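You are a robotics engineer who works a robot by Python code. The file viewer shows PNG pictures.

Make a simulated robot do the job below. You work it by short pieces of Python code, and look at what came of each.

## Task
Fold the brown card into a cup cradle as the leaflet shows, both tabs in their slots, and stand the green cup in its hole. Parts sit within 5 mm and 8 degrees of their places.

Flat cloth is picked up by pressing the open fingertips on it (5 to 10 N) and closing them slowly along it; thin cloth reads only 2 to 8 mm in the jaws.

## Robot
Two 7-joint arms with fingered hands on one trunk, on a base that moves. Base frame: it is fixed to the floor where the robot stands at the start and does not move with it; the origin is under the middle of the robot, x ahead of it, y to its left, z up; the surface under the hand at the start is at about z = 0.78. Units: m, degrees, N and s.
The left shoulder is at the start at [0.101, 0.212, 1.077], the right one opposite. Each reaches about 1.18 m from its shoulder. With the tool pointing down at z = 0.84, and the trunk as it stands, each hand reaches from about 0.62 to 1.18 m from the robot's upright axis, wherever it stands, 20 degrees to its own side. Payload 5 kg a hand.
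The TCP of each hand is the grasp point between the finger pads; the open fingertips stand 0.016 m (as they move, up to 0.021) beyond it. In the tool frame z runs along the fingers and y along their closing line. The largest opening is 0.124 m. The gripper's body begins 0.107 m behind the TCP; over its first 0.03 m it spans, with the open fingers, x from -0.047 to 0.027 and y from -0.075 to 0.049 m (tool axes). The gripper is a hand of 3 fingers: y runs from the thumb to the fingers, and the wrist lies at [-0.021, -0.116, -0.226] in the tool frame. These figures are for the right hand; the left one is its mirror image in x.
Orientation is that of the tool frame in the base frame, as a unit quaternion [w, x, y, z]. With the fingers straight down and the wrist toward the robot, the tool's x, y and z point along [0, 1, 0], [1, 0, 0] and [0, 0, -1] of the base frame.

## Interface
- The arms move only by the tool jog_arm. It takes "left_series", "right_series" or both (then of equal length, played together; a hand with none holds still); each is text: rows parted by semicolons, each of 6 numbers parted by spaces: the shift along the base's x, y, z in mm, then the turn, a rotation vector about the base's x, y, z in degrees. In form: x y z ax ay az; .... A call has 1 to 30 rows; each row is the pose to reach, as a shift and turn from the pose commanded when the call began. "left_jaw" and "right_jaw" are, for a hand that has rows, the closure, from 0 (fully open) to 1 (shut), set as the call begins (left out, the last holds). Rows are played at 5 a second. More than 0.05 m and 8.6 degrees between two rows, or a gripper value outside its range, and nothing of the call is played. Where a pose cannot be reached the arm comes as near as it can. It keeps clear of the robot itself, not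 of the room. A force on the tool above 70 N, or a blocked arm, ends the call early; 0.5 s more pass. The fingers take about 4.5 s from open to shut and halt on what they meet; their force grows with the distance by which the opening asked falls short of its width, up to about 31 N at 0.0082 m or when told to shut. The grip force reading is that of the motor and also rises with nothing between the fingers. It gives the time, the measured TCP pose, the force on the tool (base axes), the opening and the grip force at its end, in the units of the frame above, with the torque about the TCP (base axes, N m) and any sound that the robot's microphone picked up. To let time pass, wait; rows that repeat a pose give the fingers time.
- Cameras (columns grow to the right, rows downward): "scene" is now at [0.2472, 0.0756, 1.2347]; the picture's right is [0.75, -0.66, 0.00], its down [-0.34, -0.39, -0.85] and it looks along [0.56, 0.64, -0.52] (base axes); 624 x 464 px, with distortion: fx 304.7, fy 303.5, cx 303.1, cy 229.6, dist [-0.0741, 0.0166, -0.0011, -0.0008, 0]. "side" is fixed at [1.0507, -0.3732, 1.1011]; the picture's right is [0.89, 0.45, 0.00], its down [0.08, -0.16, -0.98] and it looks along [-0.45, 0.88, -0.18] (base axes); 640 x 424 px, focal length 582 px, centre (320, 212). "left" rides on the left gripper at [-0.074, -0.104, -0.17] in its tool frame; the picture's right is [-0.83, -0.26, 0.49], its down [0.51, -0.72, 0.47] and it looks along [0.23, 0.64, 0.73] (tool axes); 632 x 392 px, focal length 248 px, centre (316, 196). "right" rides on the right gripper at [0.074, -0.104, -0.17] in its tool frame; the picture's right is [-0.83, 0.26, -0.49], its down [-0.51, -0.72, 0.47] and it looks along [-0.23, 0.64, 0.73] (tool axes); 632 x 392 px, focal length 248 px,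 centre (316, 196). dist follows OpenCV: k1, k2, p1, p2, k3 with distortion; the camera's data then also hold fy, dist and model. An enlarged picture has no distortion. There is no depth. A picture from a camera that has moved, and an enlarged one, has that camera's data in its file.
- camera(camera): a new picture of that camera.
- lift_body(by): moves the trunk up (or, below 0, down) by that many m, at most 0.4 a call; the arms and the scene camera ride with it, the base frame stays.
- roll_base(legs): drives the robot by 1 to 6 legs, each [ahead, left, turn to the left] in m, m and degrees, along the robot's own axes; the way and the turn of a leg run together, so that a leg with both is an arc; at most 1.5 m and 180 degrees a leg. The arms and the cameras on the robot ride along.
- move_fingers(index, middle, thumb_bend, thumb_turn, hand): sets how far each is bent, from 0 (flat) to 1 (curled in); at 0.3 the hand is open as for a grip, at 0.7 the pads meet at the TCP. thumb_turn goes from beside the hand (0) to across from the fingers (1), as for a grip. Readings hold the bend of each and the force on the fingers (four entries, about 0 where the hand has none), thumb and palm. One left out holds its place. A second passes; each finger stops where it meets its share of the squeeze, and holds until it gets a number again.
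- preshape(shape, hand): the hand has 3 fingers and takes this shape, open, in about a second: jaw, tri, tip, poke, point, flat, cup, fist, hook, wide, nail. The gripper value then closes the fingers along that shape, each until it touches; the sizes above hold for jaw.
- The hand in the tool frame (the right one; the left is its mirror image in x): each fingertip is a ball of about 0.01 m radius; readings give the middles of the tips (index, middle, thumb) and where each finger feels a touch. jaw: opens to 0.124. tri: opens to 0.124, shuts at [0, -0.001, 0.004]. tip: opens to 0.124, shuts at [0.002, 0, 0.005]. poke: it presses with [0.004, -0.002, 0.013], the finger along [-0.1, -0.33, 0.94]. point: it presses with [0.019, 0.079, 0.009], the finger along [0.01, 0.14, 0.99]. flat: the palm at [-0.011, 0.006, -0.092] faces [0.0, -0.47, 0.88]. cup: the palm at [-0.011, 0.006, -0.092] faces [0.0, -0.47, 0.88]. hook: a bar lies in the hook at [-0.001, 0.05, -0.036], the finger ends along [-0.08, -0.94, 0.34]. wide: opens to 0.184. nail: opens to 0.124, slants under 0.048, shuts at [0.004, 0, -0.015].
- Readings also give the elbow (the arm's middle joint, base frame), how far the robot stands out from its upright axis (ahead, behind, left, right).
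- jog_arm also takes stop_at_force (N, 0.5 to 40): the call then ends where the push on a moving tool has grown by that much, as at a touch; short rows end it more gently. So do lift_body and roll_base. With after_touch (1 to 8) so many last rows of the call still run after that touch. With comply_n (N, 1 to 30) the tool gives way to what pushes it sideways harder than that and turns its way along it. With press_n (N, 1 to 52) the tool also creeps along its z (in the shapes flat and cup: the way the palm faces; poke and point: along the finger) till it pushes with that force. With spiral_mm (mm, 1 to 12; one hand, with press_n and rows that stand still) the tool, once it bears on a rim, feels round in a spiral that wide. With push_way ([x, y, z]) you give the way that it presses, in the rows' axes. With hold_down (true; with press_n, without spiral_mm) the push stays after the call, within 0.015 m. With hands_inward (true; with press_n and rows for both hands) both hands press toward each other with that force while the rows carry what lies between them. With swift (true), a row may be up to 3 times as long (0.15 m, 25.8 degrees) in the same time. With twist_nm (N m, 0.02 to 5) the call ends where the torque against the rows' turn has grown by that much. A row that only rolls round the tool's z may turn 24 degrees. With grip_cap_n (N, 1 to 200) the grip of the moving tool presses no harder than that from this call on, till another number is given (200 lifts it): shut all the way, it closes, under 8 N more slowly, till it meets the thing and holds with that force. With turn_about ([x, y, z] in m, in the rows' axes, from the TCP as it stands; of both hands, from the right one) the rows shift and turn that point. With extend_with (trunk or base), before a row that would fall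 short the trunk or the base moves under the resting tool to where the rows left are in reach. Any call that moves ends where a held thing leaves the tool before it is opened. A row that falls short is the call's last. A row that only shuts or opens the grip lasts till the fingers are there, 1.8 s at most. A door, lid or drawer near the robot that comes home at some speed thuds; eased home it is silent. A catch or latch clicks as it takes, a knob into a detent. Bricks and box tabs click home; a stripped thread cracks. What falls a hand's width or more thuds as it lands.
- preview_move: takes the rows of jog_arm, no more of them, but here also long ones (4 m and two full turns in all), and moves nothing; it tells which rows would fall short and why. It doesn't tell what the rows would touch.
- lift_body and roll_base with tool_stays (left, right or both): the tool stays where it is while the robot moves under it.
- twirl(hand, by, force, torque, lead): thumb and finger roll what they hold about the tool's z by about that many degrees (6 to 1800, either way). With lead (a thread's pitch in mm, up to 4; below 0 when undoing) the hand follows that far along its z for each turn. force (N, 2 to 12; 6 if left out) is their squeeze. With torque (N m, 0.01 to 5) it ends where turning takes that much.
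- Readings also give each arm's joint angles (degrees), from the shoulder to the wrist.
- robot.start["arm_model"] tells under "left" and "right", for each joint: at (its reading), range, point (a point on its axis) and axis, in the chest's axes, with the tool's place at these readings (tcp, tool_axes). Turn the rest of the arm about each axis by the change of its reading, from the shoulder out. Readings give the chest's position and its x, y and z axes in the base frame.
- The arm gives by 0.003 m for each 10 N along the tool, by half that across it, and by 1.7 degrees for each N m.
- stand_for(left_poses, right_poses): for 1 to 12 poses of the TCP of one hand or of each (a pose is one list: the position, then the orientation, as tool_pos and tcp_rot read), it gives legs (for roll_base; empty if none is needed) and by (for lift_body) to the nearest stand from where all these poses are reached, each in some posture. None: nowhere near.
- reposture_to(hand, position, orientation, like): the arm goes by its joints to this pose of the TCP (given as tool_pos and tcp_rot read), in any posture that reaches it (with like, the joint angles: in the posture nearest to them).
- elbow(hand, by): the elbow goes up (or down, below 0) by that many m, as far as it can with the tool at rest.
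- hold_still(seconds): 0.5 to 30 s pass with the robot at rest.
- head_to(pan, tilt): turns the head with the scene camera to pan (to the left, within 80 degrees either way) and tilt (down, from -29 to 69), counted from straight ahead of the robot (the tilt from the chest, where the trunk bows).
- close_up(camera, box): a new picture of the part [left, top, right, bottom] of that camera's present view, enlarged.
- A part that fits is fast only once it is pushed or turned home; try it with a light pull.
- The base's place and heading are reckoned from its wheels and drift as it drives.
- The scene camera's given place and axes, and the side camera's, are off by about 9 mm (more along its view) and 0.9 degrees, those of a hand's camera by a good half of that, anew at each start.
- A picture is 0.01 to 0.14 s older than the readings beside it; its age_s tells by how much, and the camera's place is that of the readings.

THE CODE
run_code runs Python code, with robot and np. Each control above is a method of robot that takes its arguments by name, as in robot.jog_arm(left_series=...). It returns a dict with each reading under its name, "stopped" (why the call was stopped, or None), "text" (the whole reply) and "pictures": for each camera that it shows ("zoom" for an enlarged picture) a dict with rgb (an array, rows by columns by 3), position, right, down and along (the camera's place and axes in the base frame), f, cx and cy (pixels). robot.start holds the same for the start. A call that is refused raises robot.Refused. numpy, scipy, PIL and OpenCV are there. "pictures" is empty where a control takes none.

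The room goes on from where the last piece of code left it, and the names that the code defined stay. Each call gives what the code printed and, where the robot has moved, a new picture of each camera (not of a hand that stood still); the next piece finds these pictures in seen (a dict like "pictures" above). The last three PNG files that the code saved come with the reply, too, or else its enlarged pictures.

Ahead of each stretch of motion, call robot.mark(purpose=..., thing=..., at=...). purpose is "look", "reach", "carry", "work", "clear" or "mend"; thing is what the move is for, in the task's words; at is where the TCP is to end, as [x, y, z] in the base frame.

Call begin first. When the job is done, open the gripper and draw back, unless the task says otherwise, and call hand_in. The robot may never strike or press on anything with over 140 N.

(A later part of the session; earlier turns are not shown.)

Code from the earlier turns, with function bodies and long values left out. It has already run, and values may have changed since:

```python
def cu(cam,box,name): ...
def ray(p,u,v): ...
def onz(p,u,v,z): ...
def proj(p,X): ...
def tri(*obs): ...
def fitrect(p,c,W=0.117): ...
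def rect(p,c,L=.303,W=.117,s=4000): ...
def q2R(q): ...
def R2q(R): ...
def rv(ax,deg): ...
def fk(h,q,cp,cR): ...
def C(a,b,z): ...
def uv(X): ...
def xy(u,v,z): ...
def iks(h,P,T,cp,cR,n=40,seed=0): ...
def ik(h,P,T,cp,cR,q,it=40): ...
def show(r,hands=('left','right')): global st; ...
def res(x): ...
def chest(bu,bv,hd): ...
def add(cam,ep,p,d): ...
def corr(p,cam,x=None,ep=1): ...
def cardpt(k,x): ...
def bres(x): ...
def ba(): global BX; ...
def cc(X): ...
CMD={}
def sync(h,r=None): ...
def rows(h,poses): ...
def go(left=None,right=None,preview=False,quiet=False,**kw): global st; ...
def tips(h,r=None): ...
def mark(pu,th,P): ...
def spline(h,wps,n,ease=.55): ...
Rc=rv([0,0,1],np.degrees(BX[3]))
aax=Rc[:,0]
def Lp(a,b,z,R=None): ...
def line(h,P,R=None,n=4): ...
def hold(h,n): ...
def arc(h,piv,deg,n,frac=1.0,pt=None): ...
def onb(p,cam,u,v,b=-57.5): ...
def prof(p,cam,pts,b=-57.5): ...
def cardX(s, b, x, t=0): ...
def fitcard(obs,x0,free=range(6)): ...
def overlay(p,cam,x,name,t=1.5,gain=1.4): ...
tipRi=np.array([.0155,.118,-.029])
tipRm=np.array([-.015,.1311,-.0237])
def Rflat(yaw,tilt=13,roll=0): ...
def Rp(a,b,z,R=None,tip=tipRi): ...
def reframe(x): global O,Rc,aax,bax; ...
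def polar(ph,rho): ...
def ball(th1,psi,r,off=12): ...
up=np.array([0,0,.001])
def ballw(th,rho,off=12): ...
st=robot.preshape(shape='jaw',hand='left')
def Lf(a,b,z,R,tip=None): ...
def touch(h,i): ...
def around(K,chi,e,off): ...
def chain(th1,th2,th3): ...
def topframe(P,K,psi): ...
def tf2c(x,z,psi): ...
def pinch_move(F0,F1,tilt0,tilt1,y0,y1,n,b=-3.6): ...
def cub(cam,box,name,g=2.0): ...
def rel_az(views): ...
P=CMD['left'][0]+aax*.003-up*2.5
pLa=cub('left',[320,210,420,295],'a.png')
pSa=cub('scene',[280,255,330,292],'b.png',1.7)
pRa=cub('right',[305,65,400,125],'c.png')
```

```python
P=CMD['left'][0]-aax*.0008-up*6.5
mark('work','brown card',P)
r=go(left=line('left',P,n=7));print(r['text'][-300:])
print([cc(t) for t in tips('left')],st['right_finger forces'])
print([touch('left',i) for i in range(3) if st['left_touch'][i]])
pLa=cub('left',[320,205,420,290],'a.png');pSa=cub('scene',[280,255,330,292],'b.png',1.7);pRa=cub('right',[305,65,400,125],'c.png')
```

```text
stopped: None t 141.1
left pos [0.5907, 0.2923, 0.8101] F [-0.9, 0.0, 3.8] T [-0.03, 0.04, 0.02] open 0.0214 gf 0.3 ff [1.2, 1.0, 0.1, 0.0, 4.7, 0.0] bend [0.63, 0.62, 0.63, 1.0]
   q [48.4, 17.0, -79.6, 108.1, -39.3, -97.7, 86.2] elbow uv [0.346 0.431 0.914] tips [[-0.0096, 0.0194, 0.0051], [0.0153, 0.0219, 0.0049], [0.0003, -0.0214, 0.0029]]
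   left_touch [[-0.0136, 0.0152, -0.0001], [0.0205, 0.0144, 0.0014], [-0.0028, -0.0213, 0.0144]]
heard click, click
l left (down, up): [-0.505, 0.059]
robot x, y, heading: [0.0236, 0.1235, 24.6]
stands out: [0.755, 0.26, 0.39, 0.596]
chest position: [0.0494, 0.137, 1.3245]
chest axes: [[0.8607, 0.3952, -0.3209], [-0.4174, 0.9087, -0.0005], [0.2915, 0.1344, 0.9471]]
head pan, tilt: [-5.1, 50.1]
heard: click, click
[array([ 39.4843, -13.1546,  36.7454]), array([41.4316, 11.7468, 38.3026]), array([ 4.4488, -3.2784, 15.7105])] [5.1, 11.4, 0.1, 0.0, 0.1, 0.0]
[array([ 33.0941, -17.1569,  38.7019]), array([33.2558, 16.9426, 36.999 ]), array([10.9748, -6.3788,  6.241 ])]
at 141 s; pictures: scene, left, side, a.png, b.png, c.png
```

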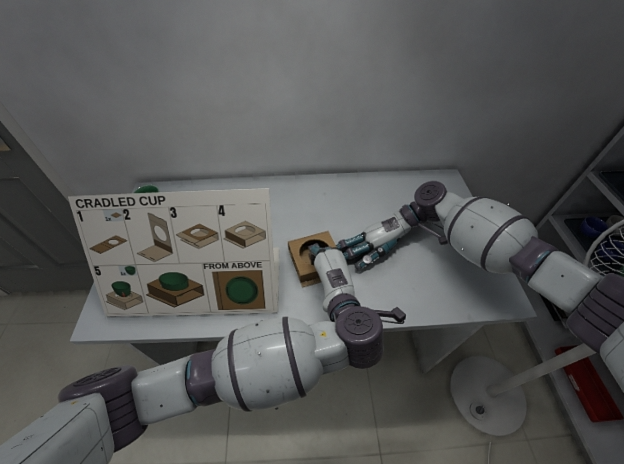

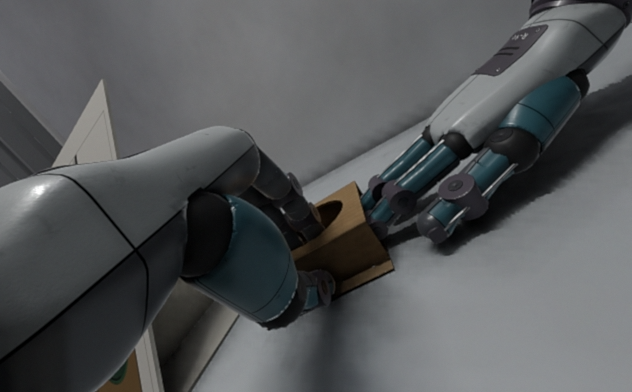

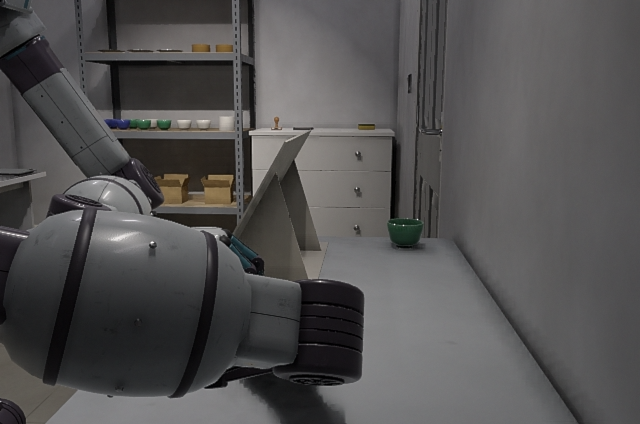

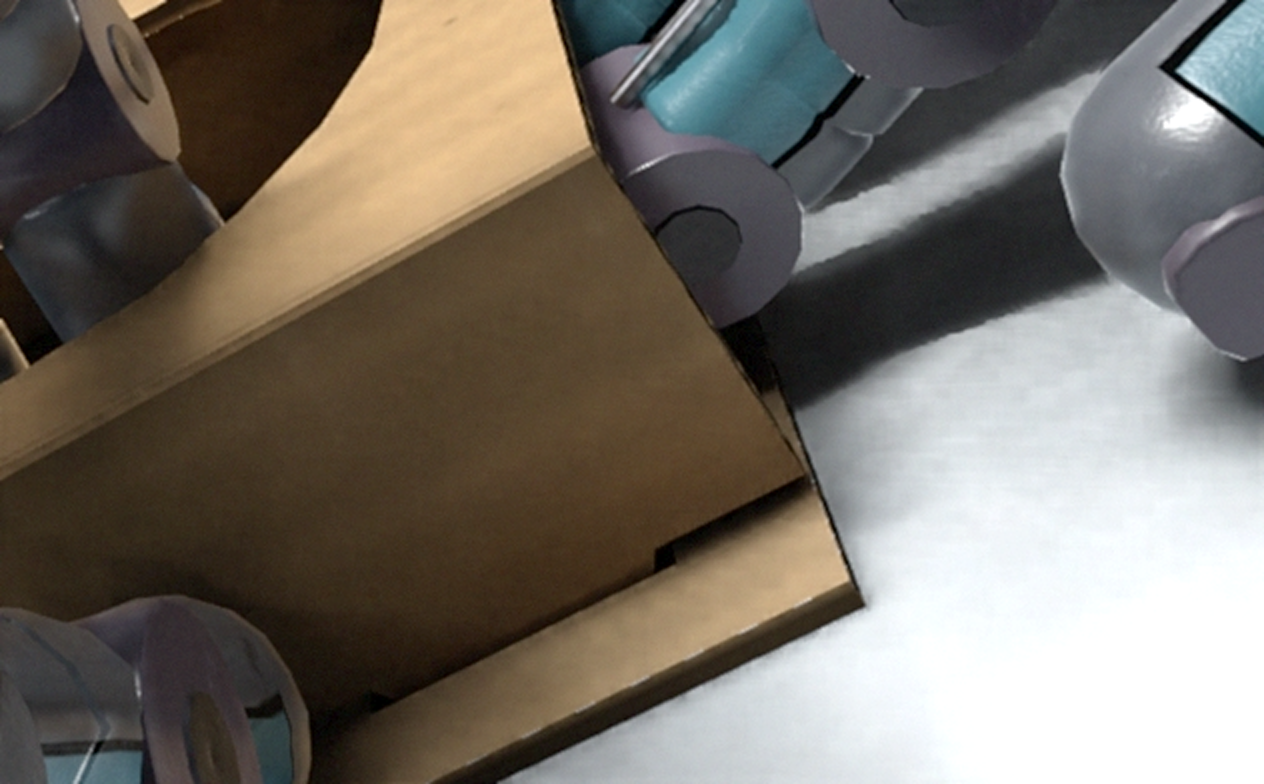

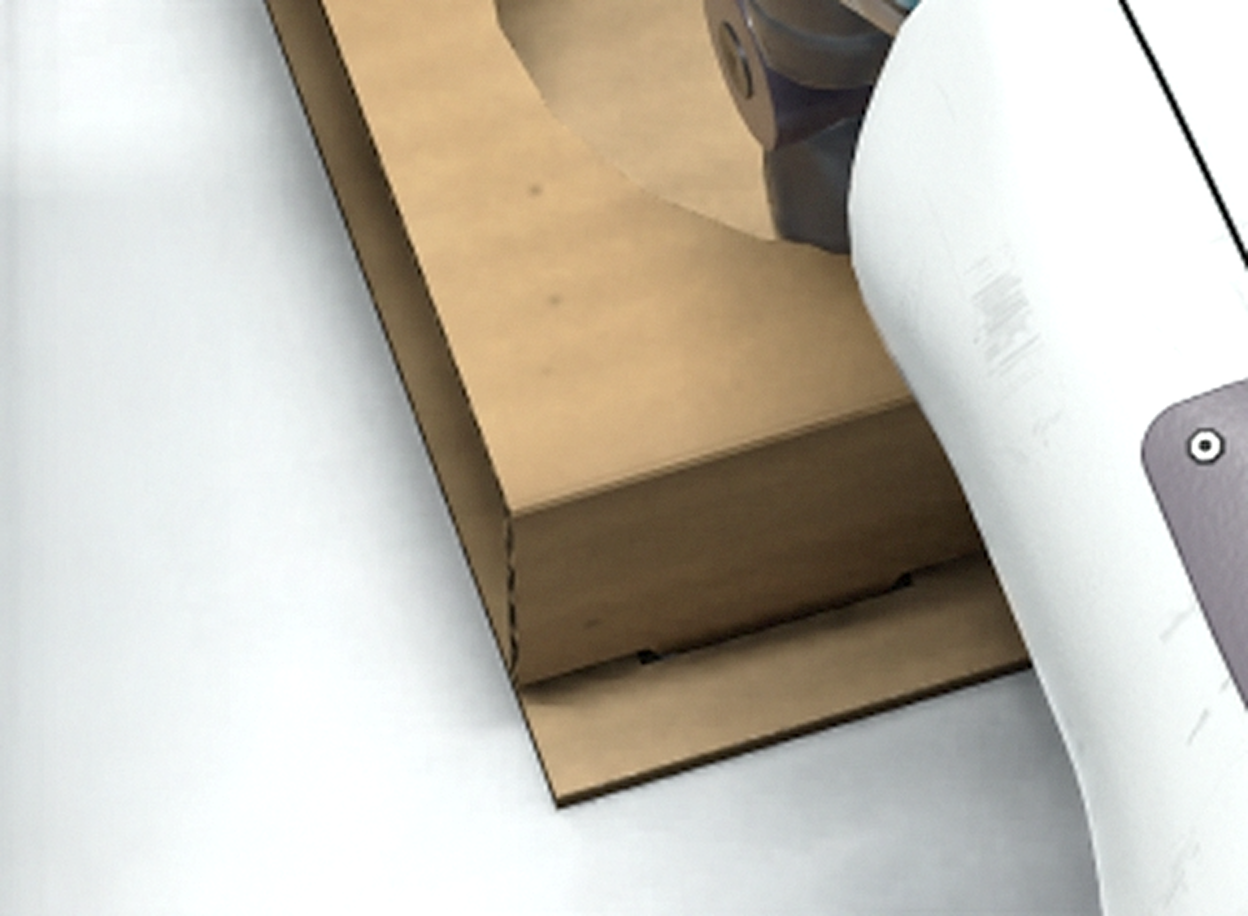

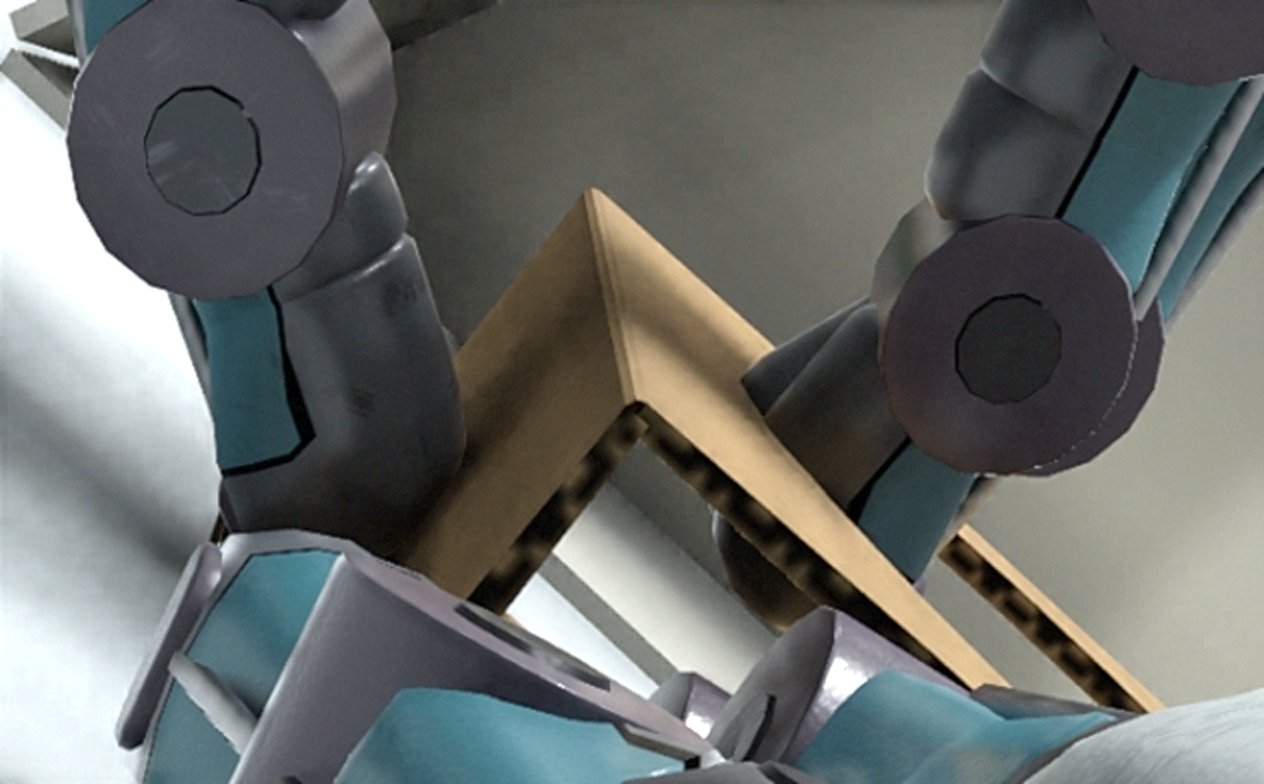

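```python
print('shoulder outer',rel_az([(pLa,'left',(851,579),(805,474)),(pSa,'scene',(556,798),(519,686))]))
print('K outer',rel_az([(pLa,'left',(851,579),(594,149)),(pSa,'scene',(556,798),(512,513))]))
P=CMD['left'][0]+up*4.5
mark('work','brown card',P)
pl=line('left',P,n=5)
r=go(left=pl+[pl[-1]]*3);print(r.get('left_mean force'))
print([cc(t) for t in tips('left')],st['right_finger forces'])
pLa=cub('left',[320,205,420,290],'a.png');pRa=cub('right',[305,65,400,125],'c.png')
```

```text
left corner [ -4.9 -58.6   2.7] own plane [12.2  4.4]
scene corner [ 1.5 59.1  2.7] own plane [11.5  6.3]
shoulder outer [12.7012  4.0168]
left corner [ -4.9 -58.6   2.7] own plane [13.2 37.8]
scene corner [ 1.5 59.1  2.7] own plane [12.  39.8]
K outer [13.142  37.7674]
stopped: None t 142.9
left pos [0.59, 0.2935, 0.812] F [1.2, -0.8, -0.6] T [-0.03, 0.0, -0.02] open 0.0211 gf 0.8 ff [0.8, 0.8, 0.1, 0.0, 1.2, 0.0] bend [0.63, 0.62, 0.63, 1.0]
   q [48.4, 17.1, -79.4, 108.4, -39.3, -97.8, 85.9] elbow uv [0.346 0.433 0.914] tips [[-0.0096, 0.0194, 0.0051], [0.0153, 0.0219, 0.0049], [0.0, -0.021, 0.0045]]
   left_touch [[-0.0129, 0.0134, -0.0002], [0.0198, 0.0146, 0.0015], [-0.0001, -0.0139, 0.0084]]
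[0.69, -0.4, 0.05]
[array([ 39.6503, -11.8323,  38.6753]), array([41.6727, 13.0645, 40.2112]), array([ 5.8967, -2.1727, 16.4928])] [5.6, 9.8, 0.1, 0.0, 0.1, 0.0]
at 143 s; pictures: scene, side, a.png, c.png
```

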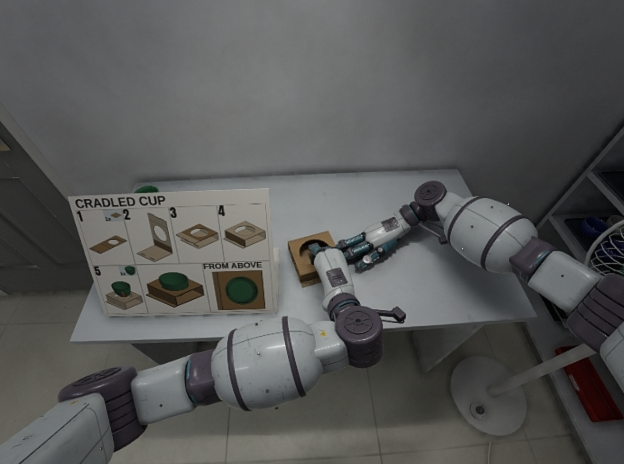

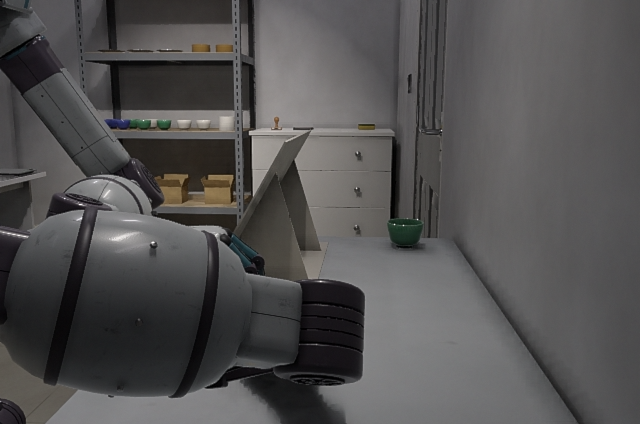

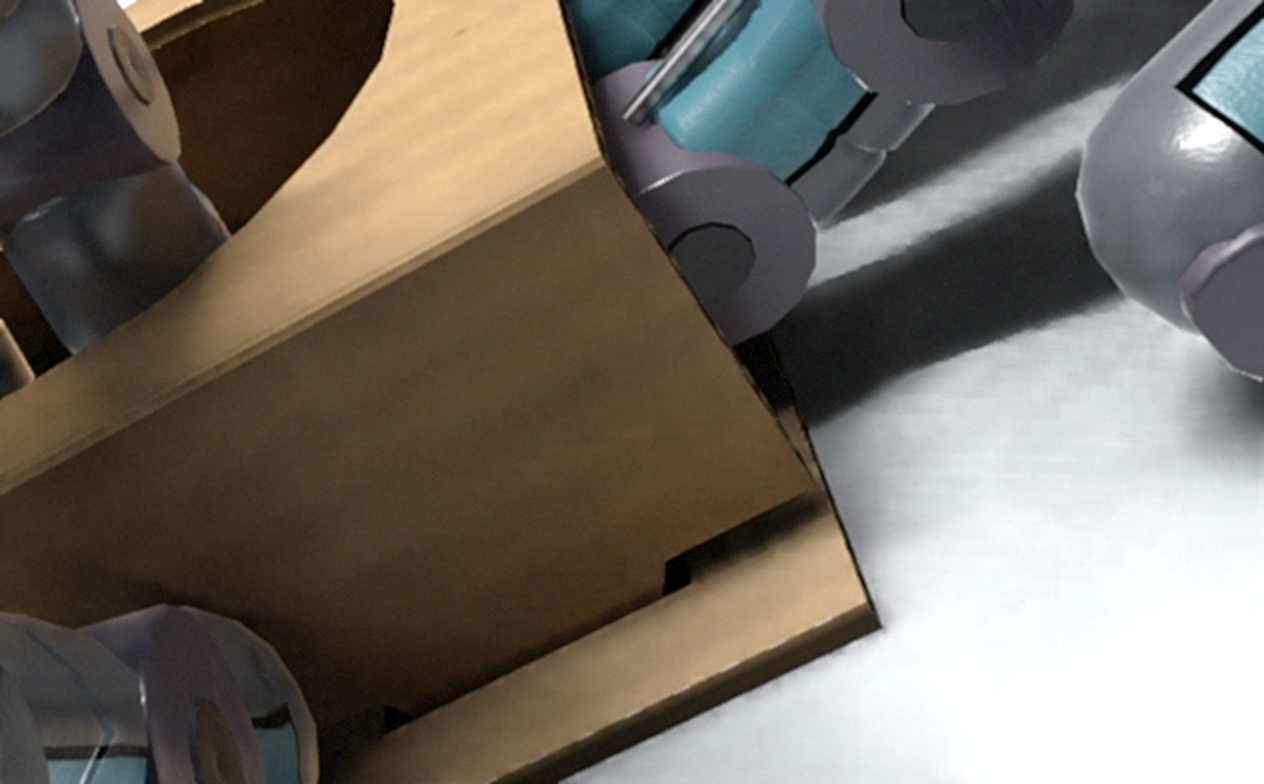

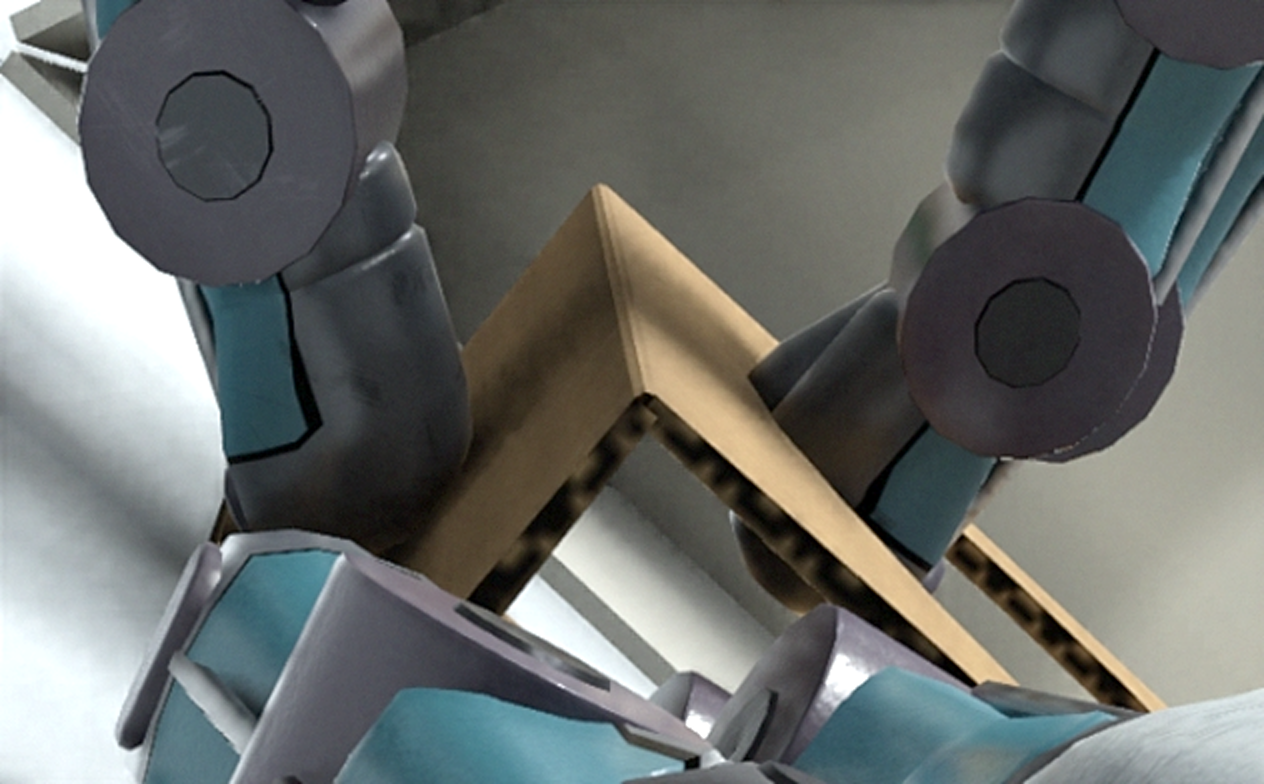

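```python
P=CMD['left'][0]+up*4
mark('work','brown card',P)
pl=line('left',P,n=4)
r=go(left=pl+[pl[-1]]*2);print(r.get('left_mean force'))
print([cc(t) for t in tips('left')],st['right_finger forces'])
pLa=cub('left',[320,205,420,290],'a.png');pRa=cub('right',[305,65,400,125],'c.png')
```

```text
stopped: None t 144.4
left pos [0.5897, 0.292, 0.8166] F [-0.2, -1.0, 0.5] T [-0.04, 0.0, -0.03] open 0.0212 gf 0.9 ff [0.8, 0.7, 0.0, 0.0, 2.2, 0.1] bend [0.63, 0.62, 0.63, 1.0]
   q [48.5, 17.0, -79.2, 108.9, -39.2, -98.1, 85.4] elbow uv [0.348 0.432 0.916] tips [[-0.0096, 0.0194, 0.0051], [0.0153, 0.0219, 0.0049], [0.0, -0.021, 0.0045]]
   left_touch [[-0.0131, 0.0142, 0.0002], [0.0203, 0.0152, 0.0008], [-0.0004, -0.0139, 0.0089]]
[-0.18, -0.8, -0.2]
[array([ 38.479 , -12.8162,  43.2753]), array([40.5014, 12.0806, 44.8112]), array([ 4.7254, -3.1566, 21.0928])] [6.5, 6.8, 0.1, 0.0, 0.0, 0.0]
at 144 s; pictures: scene, left, side, a.png, c.png
```

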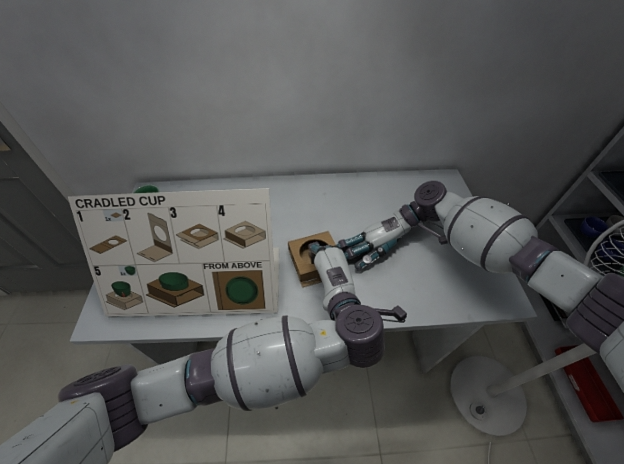

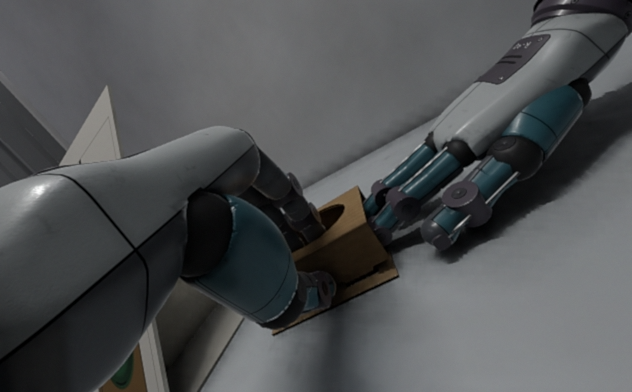

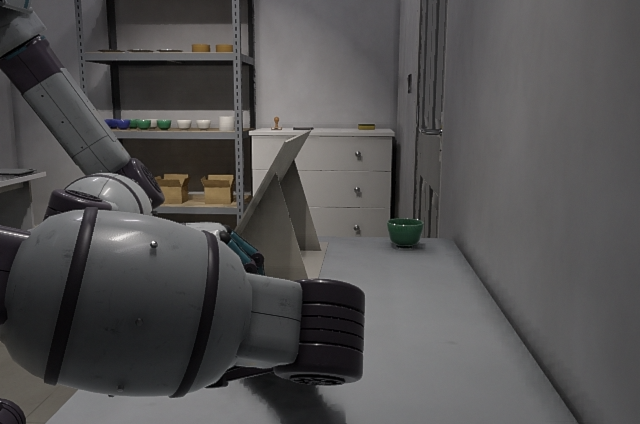

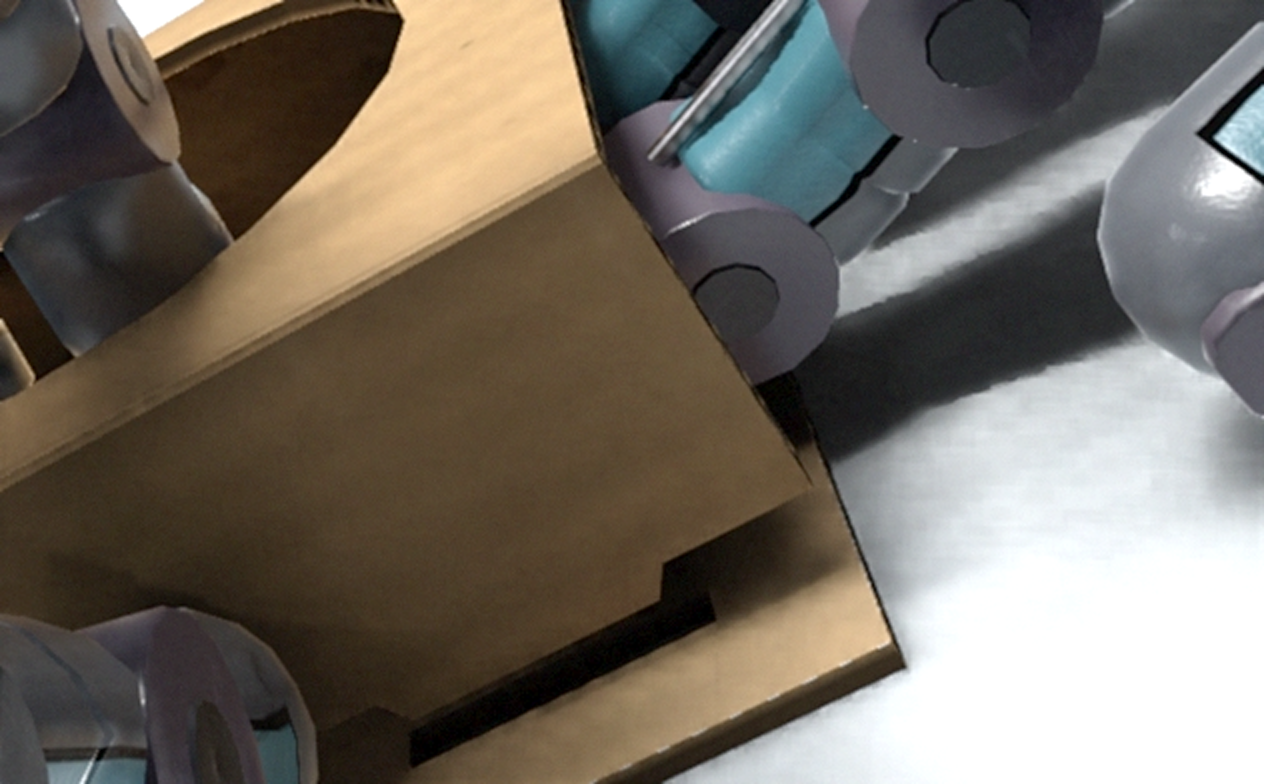

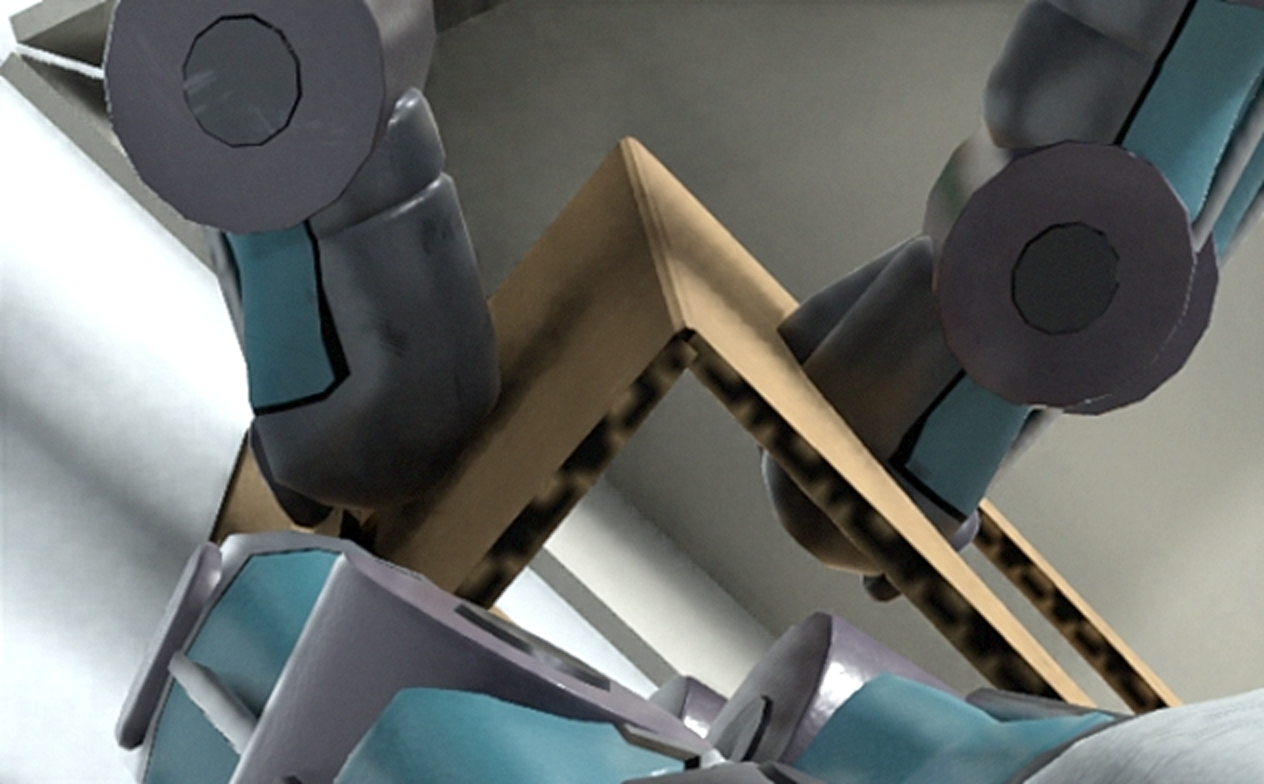

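```python
pc=corr(pLa,'left');c3=cc(onz(pc,893/2,642/2,.7827));print(c3,onb(pLa,'left',810/2,490/2,c3[1])-[c3[0],0])
P=CMD['left'][0]+aax*.0004-up*9
mark('work','brown card',P)
r=go(left=line('left',P,n=8))
print([cc(t) for t in tips('left')],st['right_finger forces'],st['right_force'])
pLa=cub('left',[320,205,420,290],'a.png');pSa=cub('scene',[280,255,330,292],'b.png',1.7)
```

```text
[ -3.0633 -59.3012   2.7   ] [ 8.9482 11.7976]
stopped: None t 146.3
left pos [0.59, 0.2932, 0.8096] F [-2.3, -1.2, 5.6] T [-0.07, 0.08, 0.0] open 0.0216 gf 1.0 ff [0.9, 0.7, 0.1, 0.0, 6.0, 0.0] bend [0.63, 0.63, 0.63, 1.0]
   q [48.1, 17.0, -79.2, 108.1, -39.5, -97.5, 86.0] elbow uv [0.343 0.431 0.913] tips [[-0.0096, 0.0194, 0.0051], [0.0153, 0.0219, 0.0049], [0.0003, -0.0192, 0.0028]]
   left_touch [[-0.0133, 0.0155, -0.0004], [0.0209, 0.0152, 0.0006], [-0.0033, -0.0202, 0.0133]]
[array([ 39.4893, -12.0131,  36.2776]), array([41.4485, 12.89  , 37.7935]), array([ 6.2419, -2.152 , 16.5133])] [7.1, 12.3, 0.1, 0.1, 0.0, 0.0] [0.3, 3.2, 11.8]
at 146 s; pictures: scene, left, side, a.png, b.png
```

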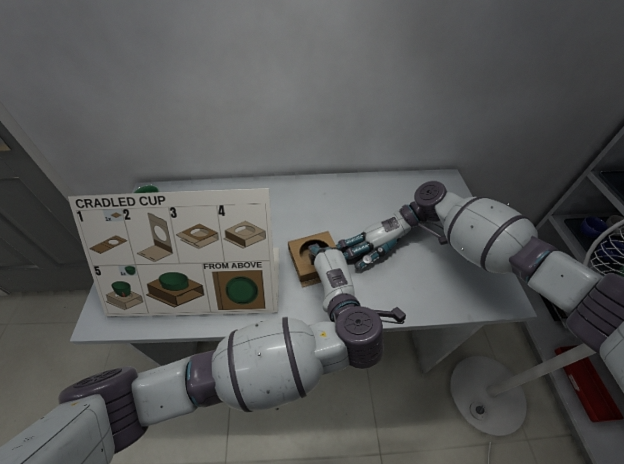

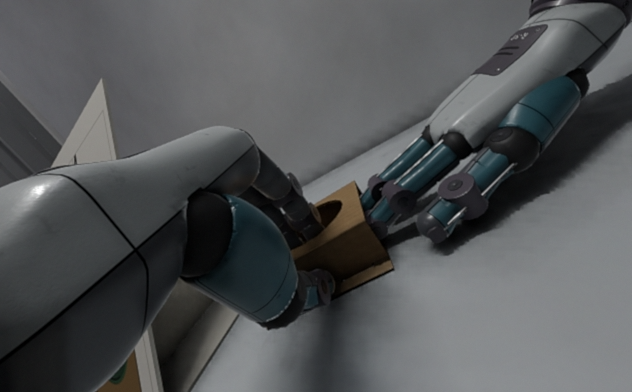

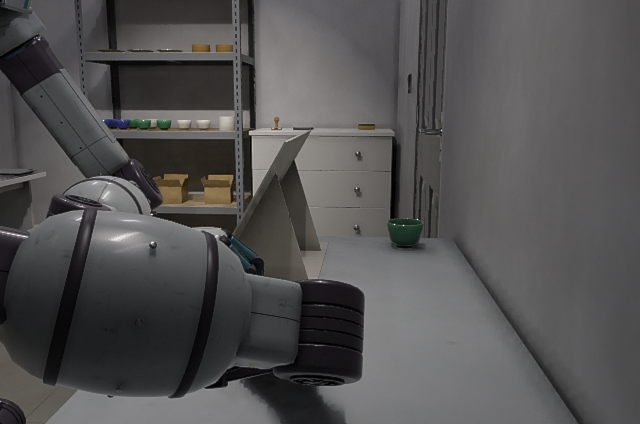

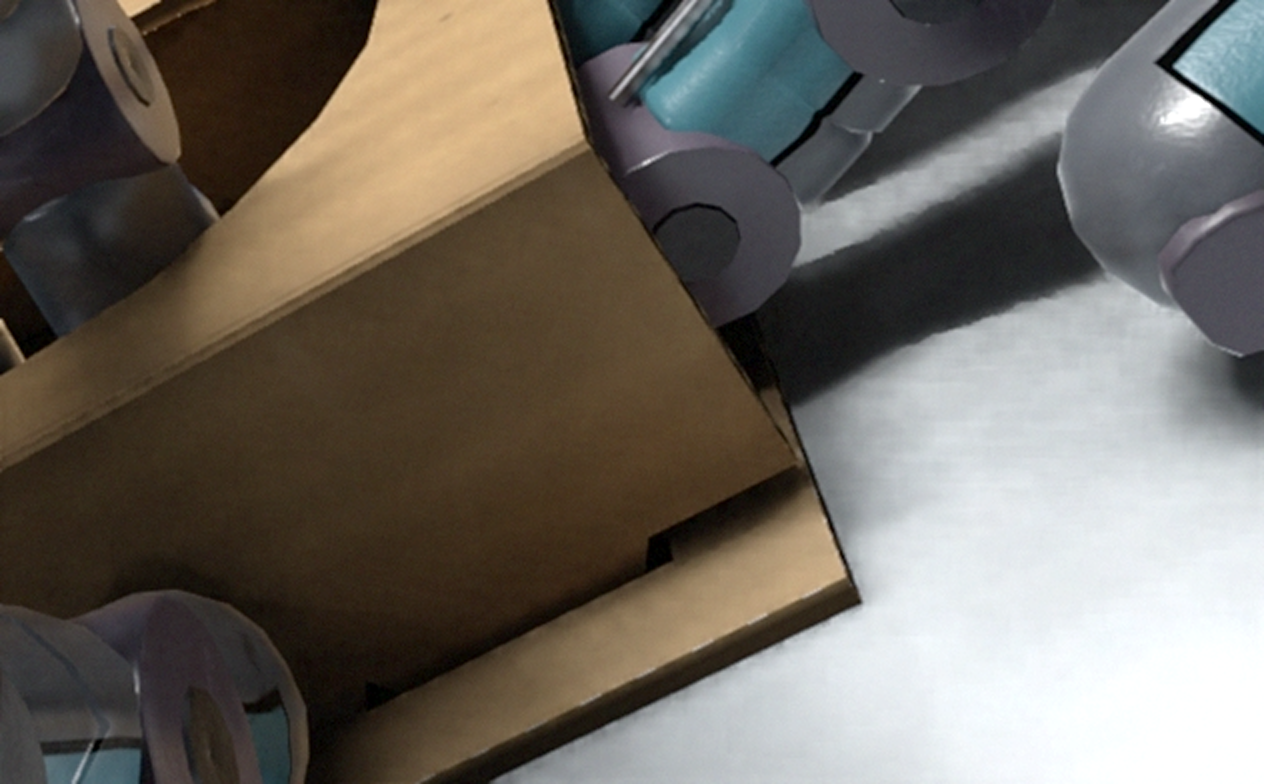

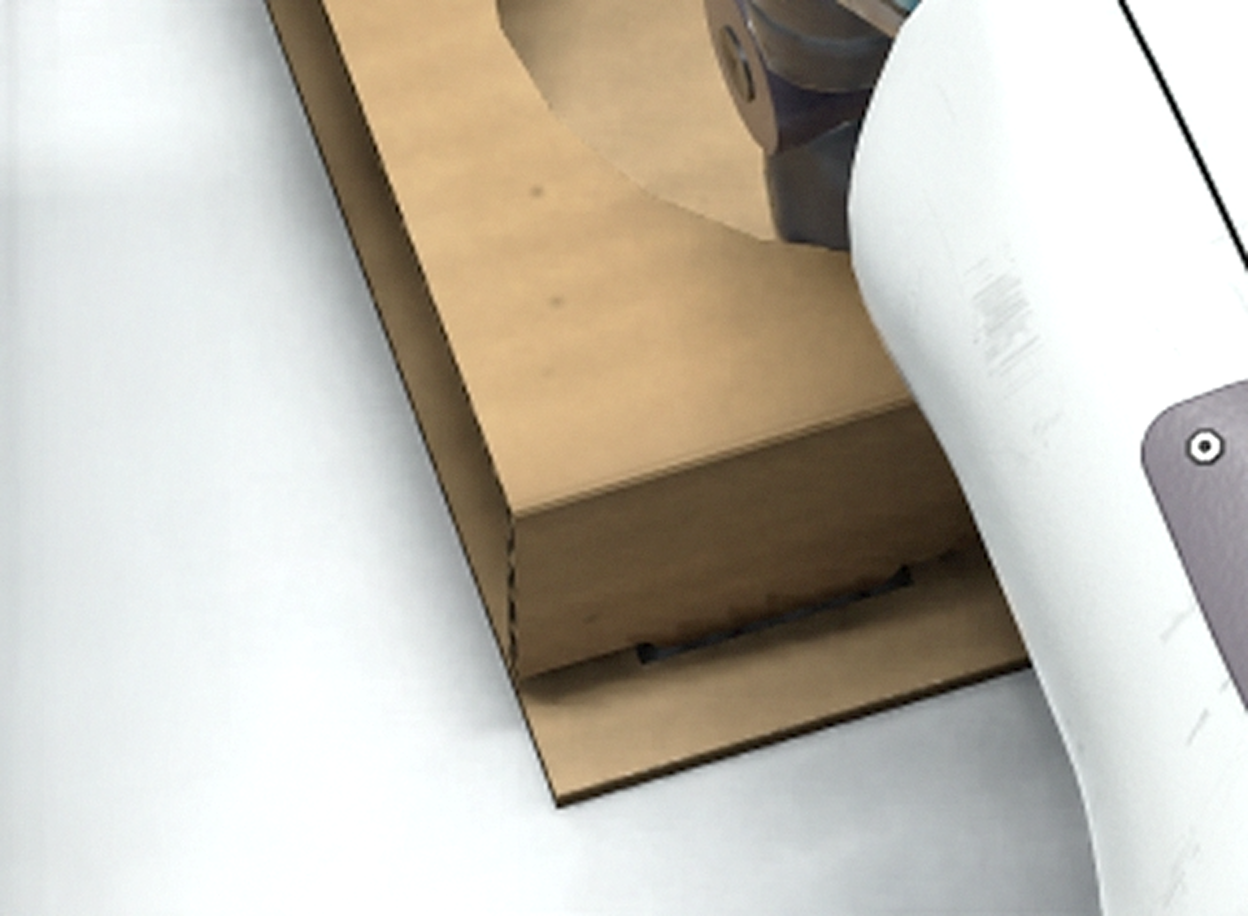

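```python
print('shoulder outer',rel_az([(pLa,'left',(849,576),(798,464)),(pSa,'scene',(556,798),(517,679))]))
print('K outer',rel_az([(pLa,'left',(849,576),(589,146)),(pSa,'scene',(556,798),(515,515))]))
print(st['text'])
pRa=cub('right',[290,55,440,150],'c.png');pSb2=cub('scene',[320,215,400,280],'b.png',1.4)
```

```text
left corner [ -4.3 -59.2   2.7] own plane [12.1  5.2]
scene corner [ 1.5 59.   2.7] own plane [12.1  6.7]
shoulder outer [13.3105  4.4425]
left corner [ -4.3 -59.2   2.7] own plane [11.7 38.7]
scene corner [ 1.5 59.   2.7] own plane [11. 41.]
K outer [12.5069 38.335 ]
clock: 146.3
left_tool_pos: [0.59, 0.2932, 0.8096]
left_tcp_rot: [0.128, 0.414, 0.862, 0.264]
left_force: [-2.3, -1.2, 5.6]
left_ft_torque: [-0.07, 0.08, 0.0]
left_opening: 0.0216
left_grip_force: 1.0
left_shape: jaw
left_bend: [0.63, 0.63, 0.63, 1.0]
left_finger forces: [0.9, 0.7, 0.1, 0.0, 6.0, 0.0]
left_fingertips: [[-0.0096, 0.0194, 0.0051], [0.0153, 0.0219, 0.0049], [0.0003, -0.0192, 0.0028]]
left_touch: [[-0.0133, 0.0155, -0.0004], [0.0209, 0.0152, 0.0006], [-0.0033, -0.0202, 0.0133]]
left_joint angles: [48.1, 17.0, -79.2, 108.1, -39.5, -97.5, 86.0]
left_elbow: [0.1477, 0.5307, 0.913]
right_tool_pos: [0.7088, 0.2078, 0.7226]
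right_tcp_rot: [-0.022, -0.32, 0.932, 0.171]
right_force: [0.3, 3.2, 11.8]
right_ft_torque: [0.94, 0.98, -0.17]
right_opening: 0.119
right_grip_force: 0.0
right_shape: flat
right_bend: [0.0, 0.0, 0.7, 0.0]
right_finger forces: [7.1, 12.3, 0.1, 0.1, 0.0, 0.0]
right_fingertips: [[0.0163, 0.1189, -0.0313], [-0.0151, 0.1311, -0.0241], [0.0509, 0.0685, -0.0589]]
right_touch: [[0.0169, 0.1153, -0.0244], [-0.0144, 0.1289, -0.017], -]
right_joint angles: [58.2, 41.3, -56.0, 68.2, 116.9, -72.8, -103.0]
right_elbow: [0.5122, -0.2051, 1.0387]
left joints allow a turn about the tool's z of: [320.0, -100.0]
trunk travel left (down, up): [-0.505, 0.059]
robot x, y, heading: [0.0236, 0.1235, 24.6]
stands out: [0.756, 0.26, 0.39, 0.596]
chest position: [0.0492, 0.1368, 1.3245]
chest axes: [[0.8607, 0.3952, -0.3208], [-0.4174, 0.9087, -0.0004], [0.2914, 0.1343, 0.9471]]
head pan, tilt: [-5.1, 50.1]
at 146 s; pictures: c.png, b.png
```

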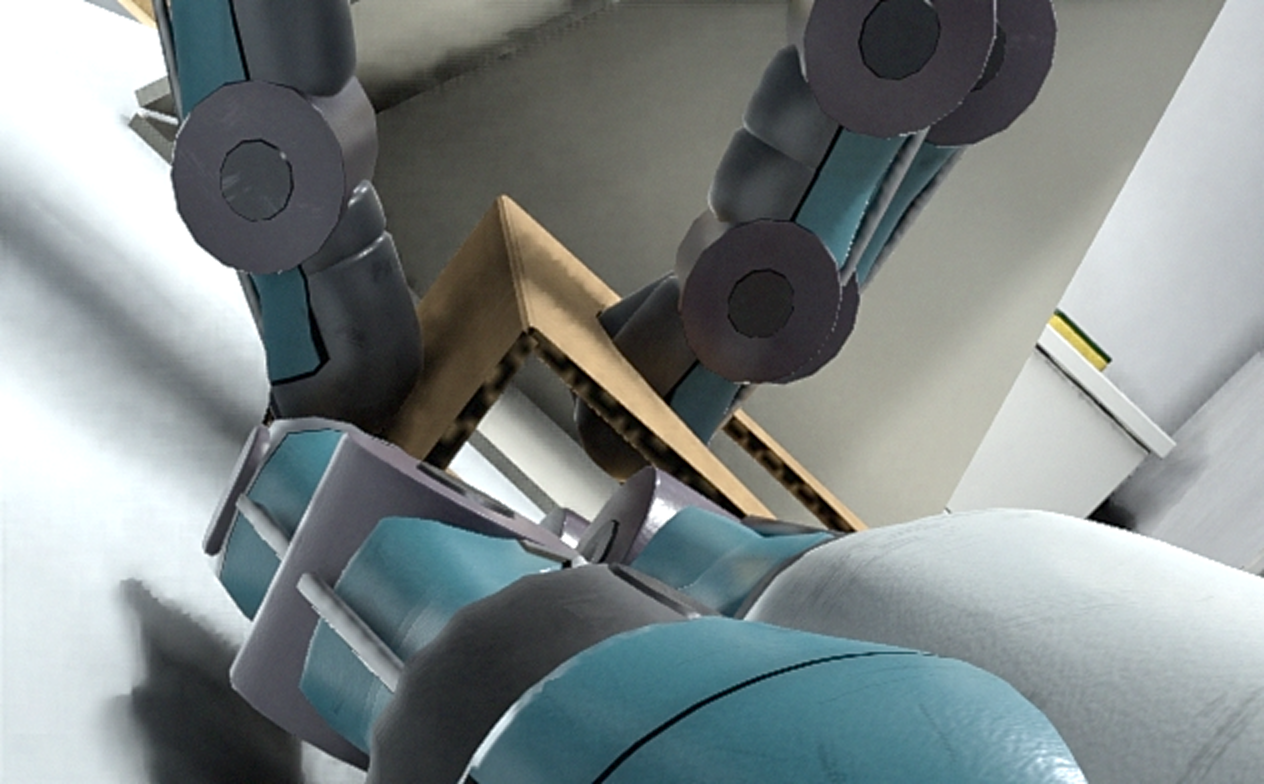

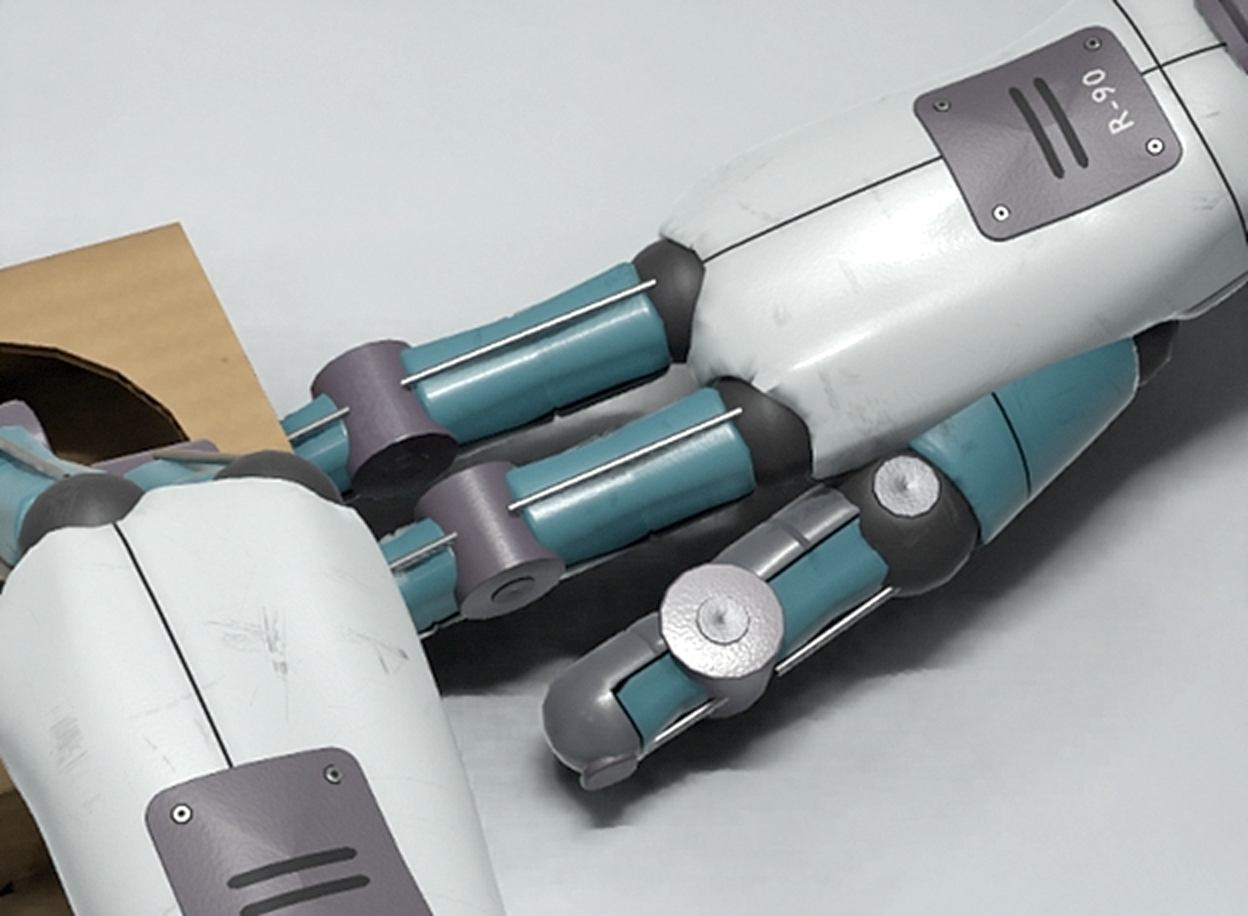

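```python
PR0,RR0=CMD['right'];p0=cc(PR0+RR0@tipRi);print(p0)
RT_=Rflat(90,14,0)
pr=[Rp(p0[0],p0[1],z,RR0) for z in(2,6,9,11)]+[Rp(p0[0],p0[1]-d,11+d*.25,RR0) for d in(4,12,23,35,45)]
CMDs=CMD['right'];CMD['right']=pr[-1]
pr+=spline('right',[Rp(58,-78,42,Rflat(90,15,-2),tipRm),Rp(32,-70,57,RT_,tipRm),Rp(22,-50,57,RT_,tipRm),Rp(22,-43,51,RT_,tipRm)],12,.3);CMD['right']=CMDs
mark('reach','brown card',pr[-1][0])
r=go(right=pr);show(r,['left'])
print([cc(t) for t in tips('right')])
pLa=cub('left',[320,205,420,290],'a.png');pSa=cub('scene',[280,255,330,292],'b.png',1.7);pRa=cub('right',[270,90,420,190],'c.png')
```

```text
[ 41.1088 -40.4256  -1.5   ]
stopped: None t 151.0
right pos [0.6811, 0.1566, 0.775] F [1.7, -1.9, 2.2] T [0.29, 0.17, -0.03] open 0.0 gf 0.3 ff [0.0, 2.0, 0.1, 0.0, 0.0, 0.0] bend [0.0, 0.0, 0.7, 0.0]
   q [58.8, 50.3, -57.5, 81.7, 115.1, -72.8, -92.9] elbow uv [ 0.362 -0.444  1.078] tips [[0.0165, 0.1189, -0.0308], [-0.0146, 0.1317, -0.025], [0.0509, 0.0685, -0.0589]]
   right_touch [None, [-0.0149, 0.1307, -0.0169], None]
stopped: None t 151.0
left pos [0.5908, 0.2923, 0.8087] F [-0.1, -0.1, 3.1] T [-0.11, 0.06, -0.05] open 0.0215 gf 0.7 ff [0.6, 1.0, 0.1, 0.0, 7.5, 0.0] bend [0.63, 0.63, 0.63, 1.0]
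   q [48.1, 17.0, -79.2, 108.0, -39.5, -97.4, 86.1] elbow uv [0.343 0.431 0.913] tips [[-0.0096, 0.0194, 0.0051], [0.0153, 0.0219, 0.0049], [-0.0006, -0.0196, 0.0039]]
   left_touch [[-0.0133, 0.0185, -0.0067], [0.0196, 0.0191, -0.0028], [-0.003, -0.0192, 0.0137]]
[array([ -9.9659, -58.7468,  54.8947]), array([ 21.1787, -44.9827,  52.603 ]), array([ -44.5581, -114.5261,   69.2189])]
at 151 s; pictures: scene, right, side, a.png, b.png, c.png
```

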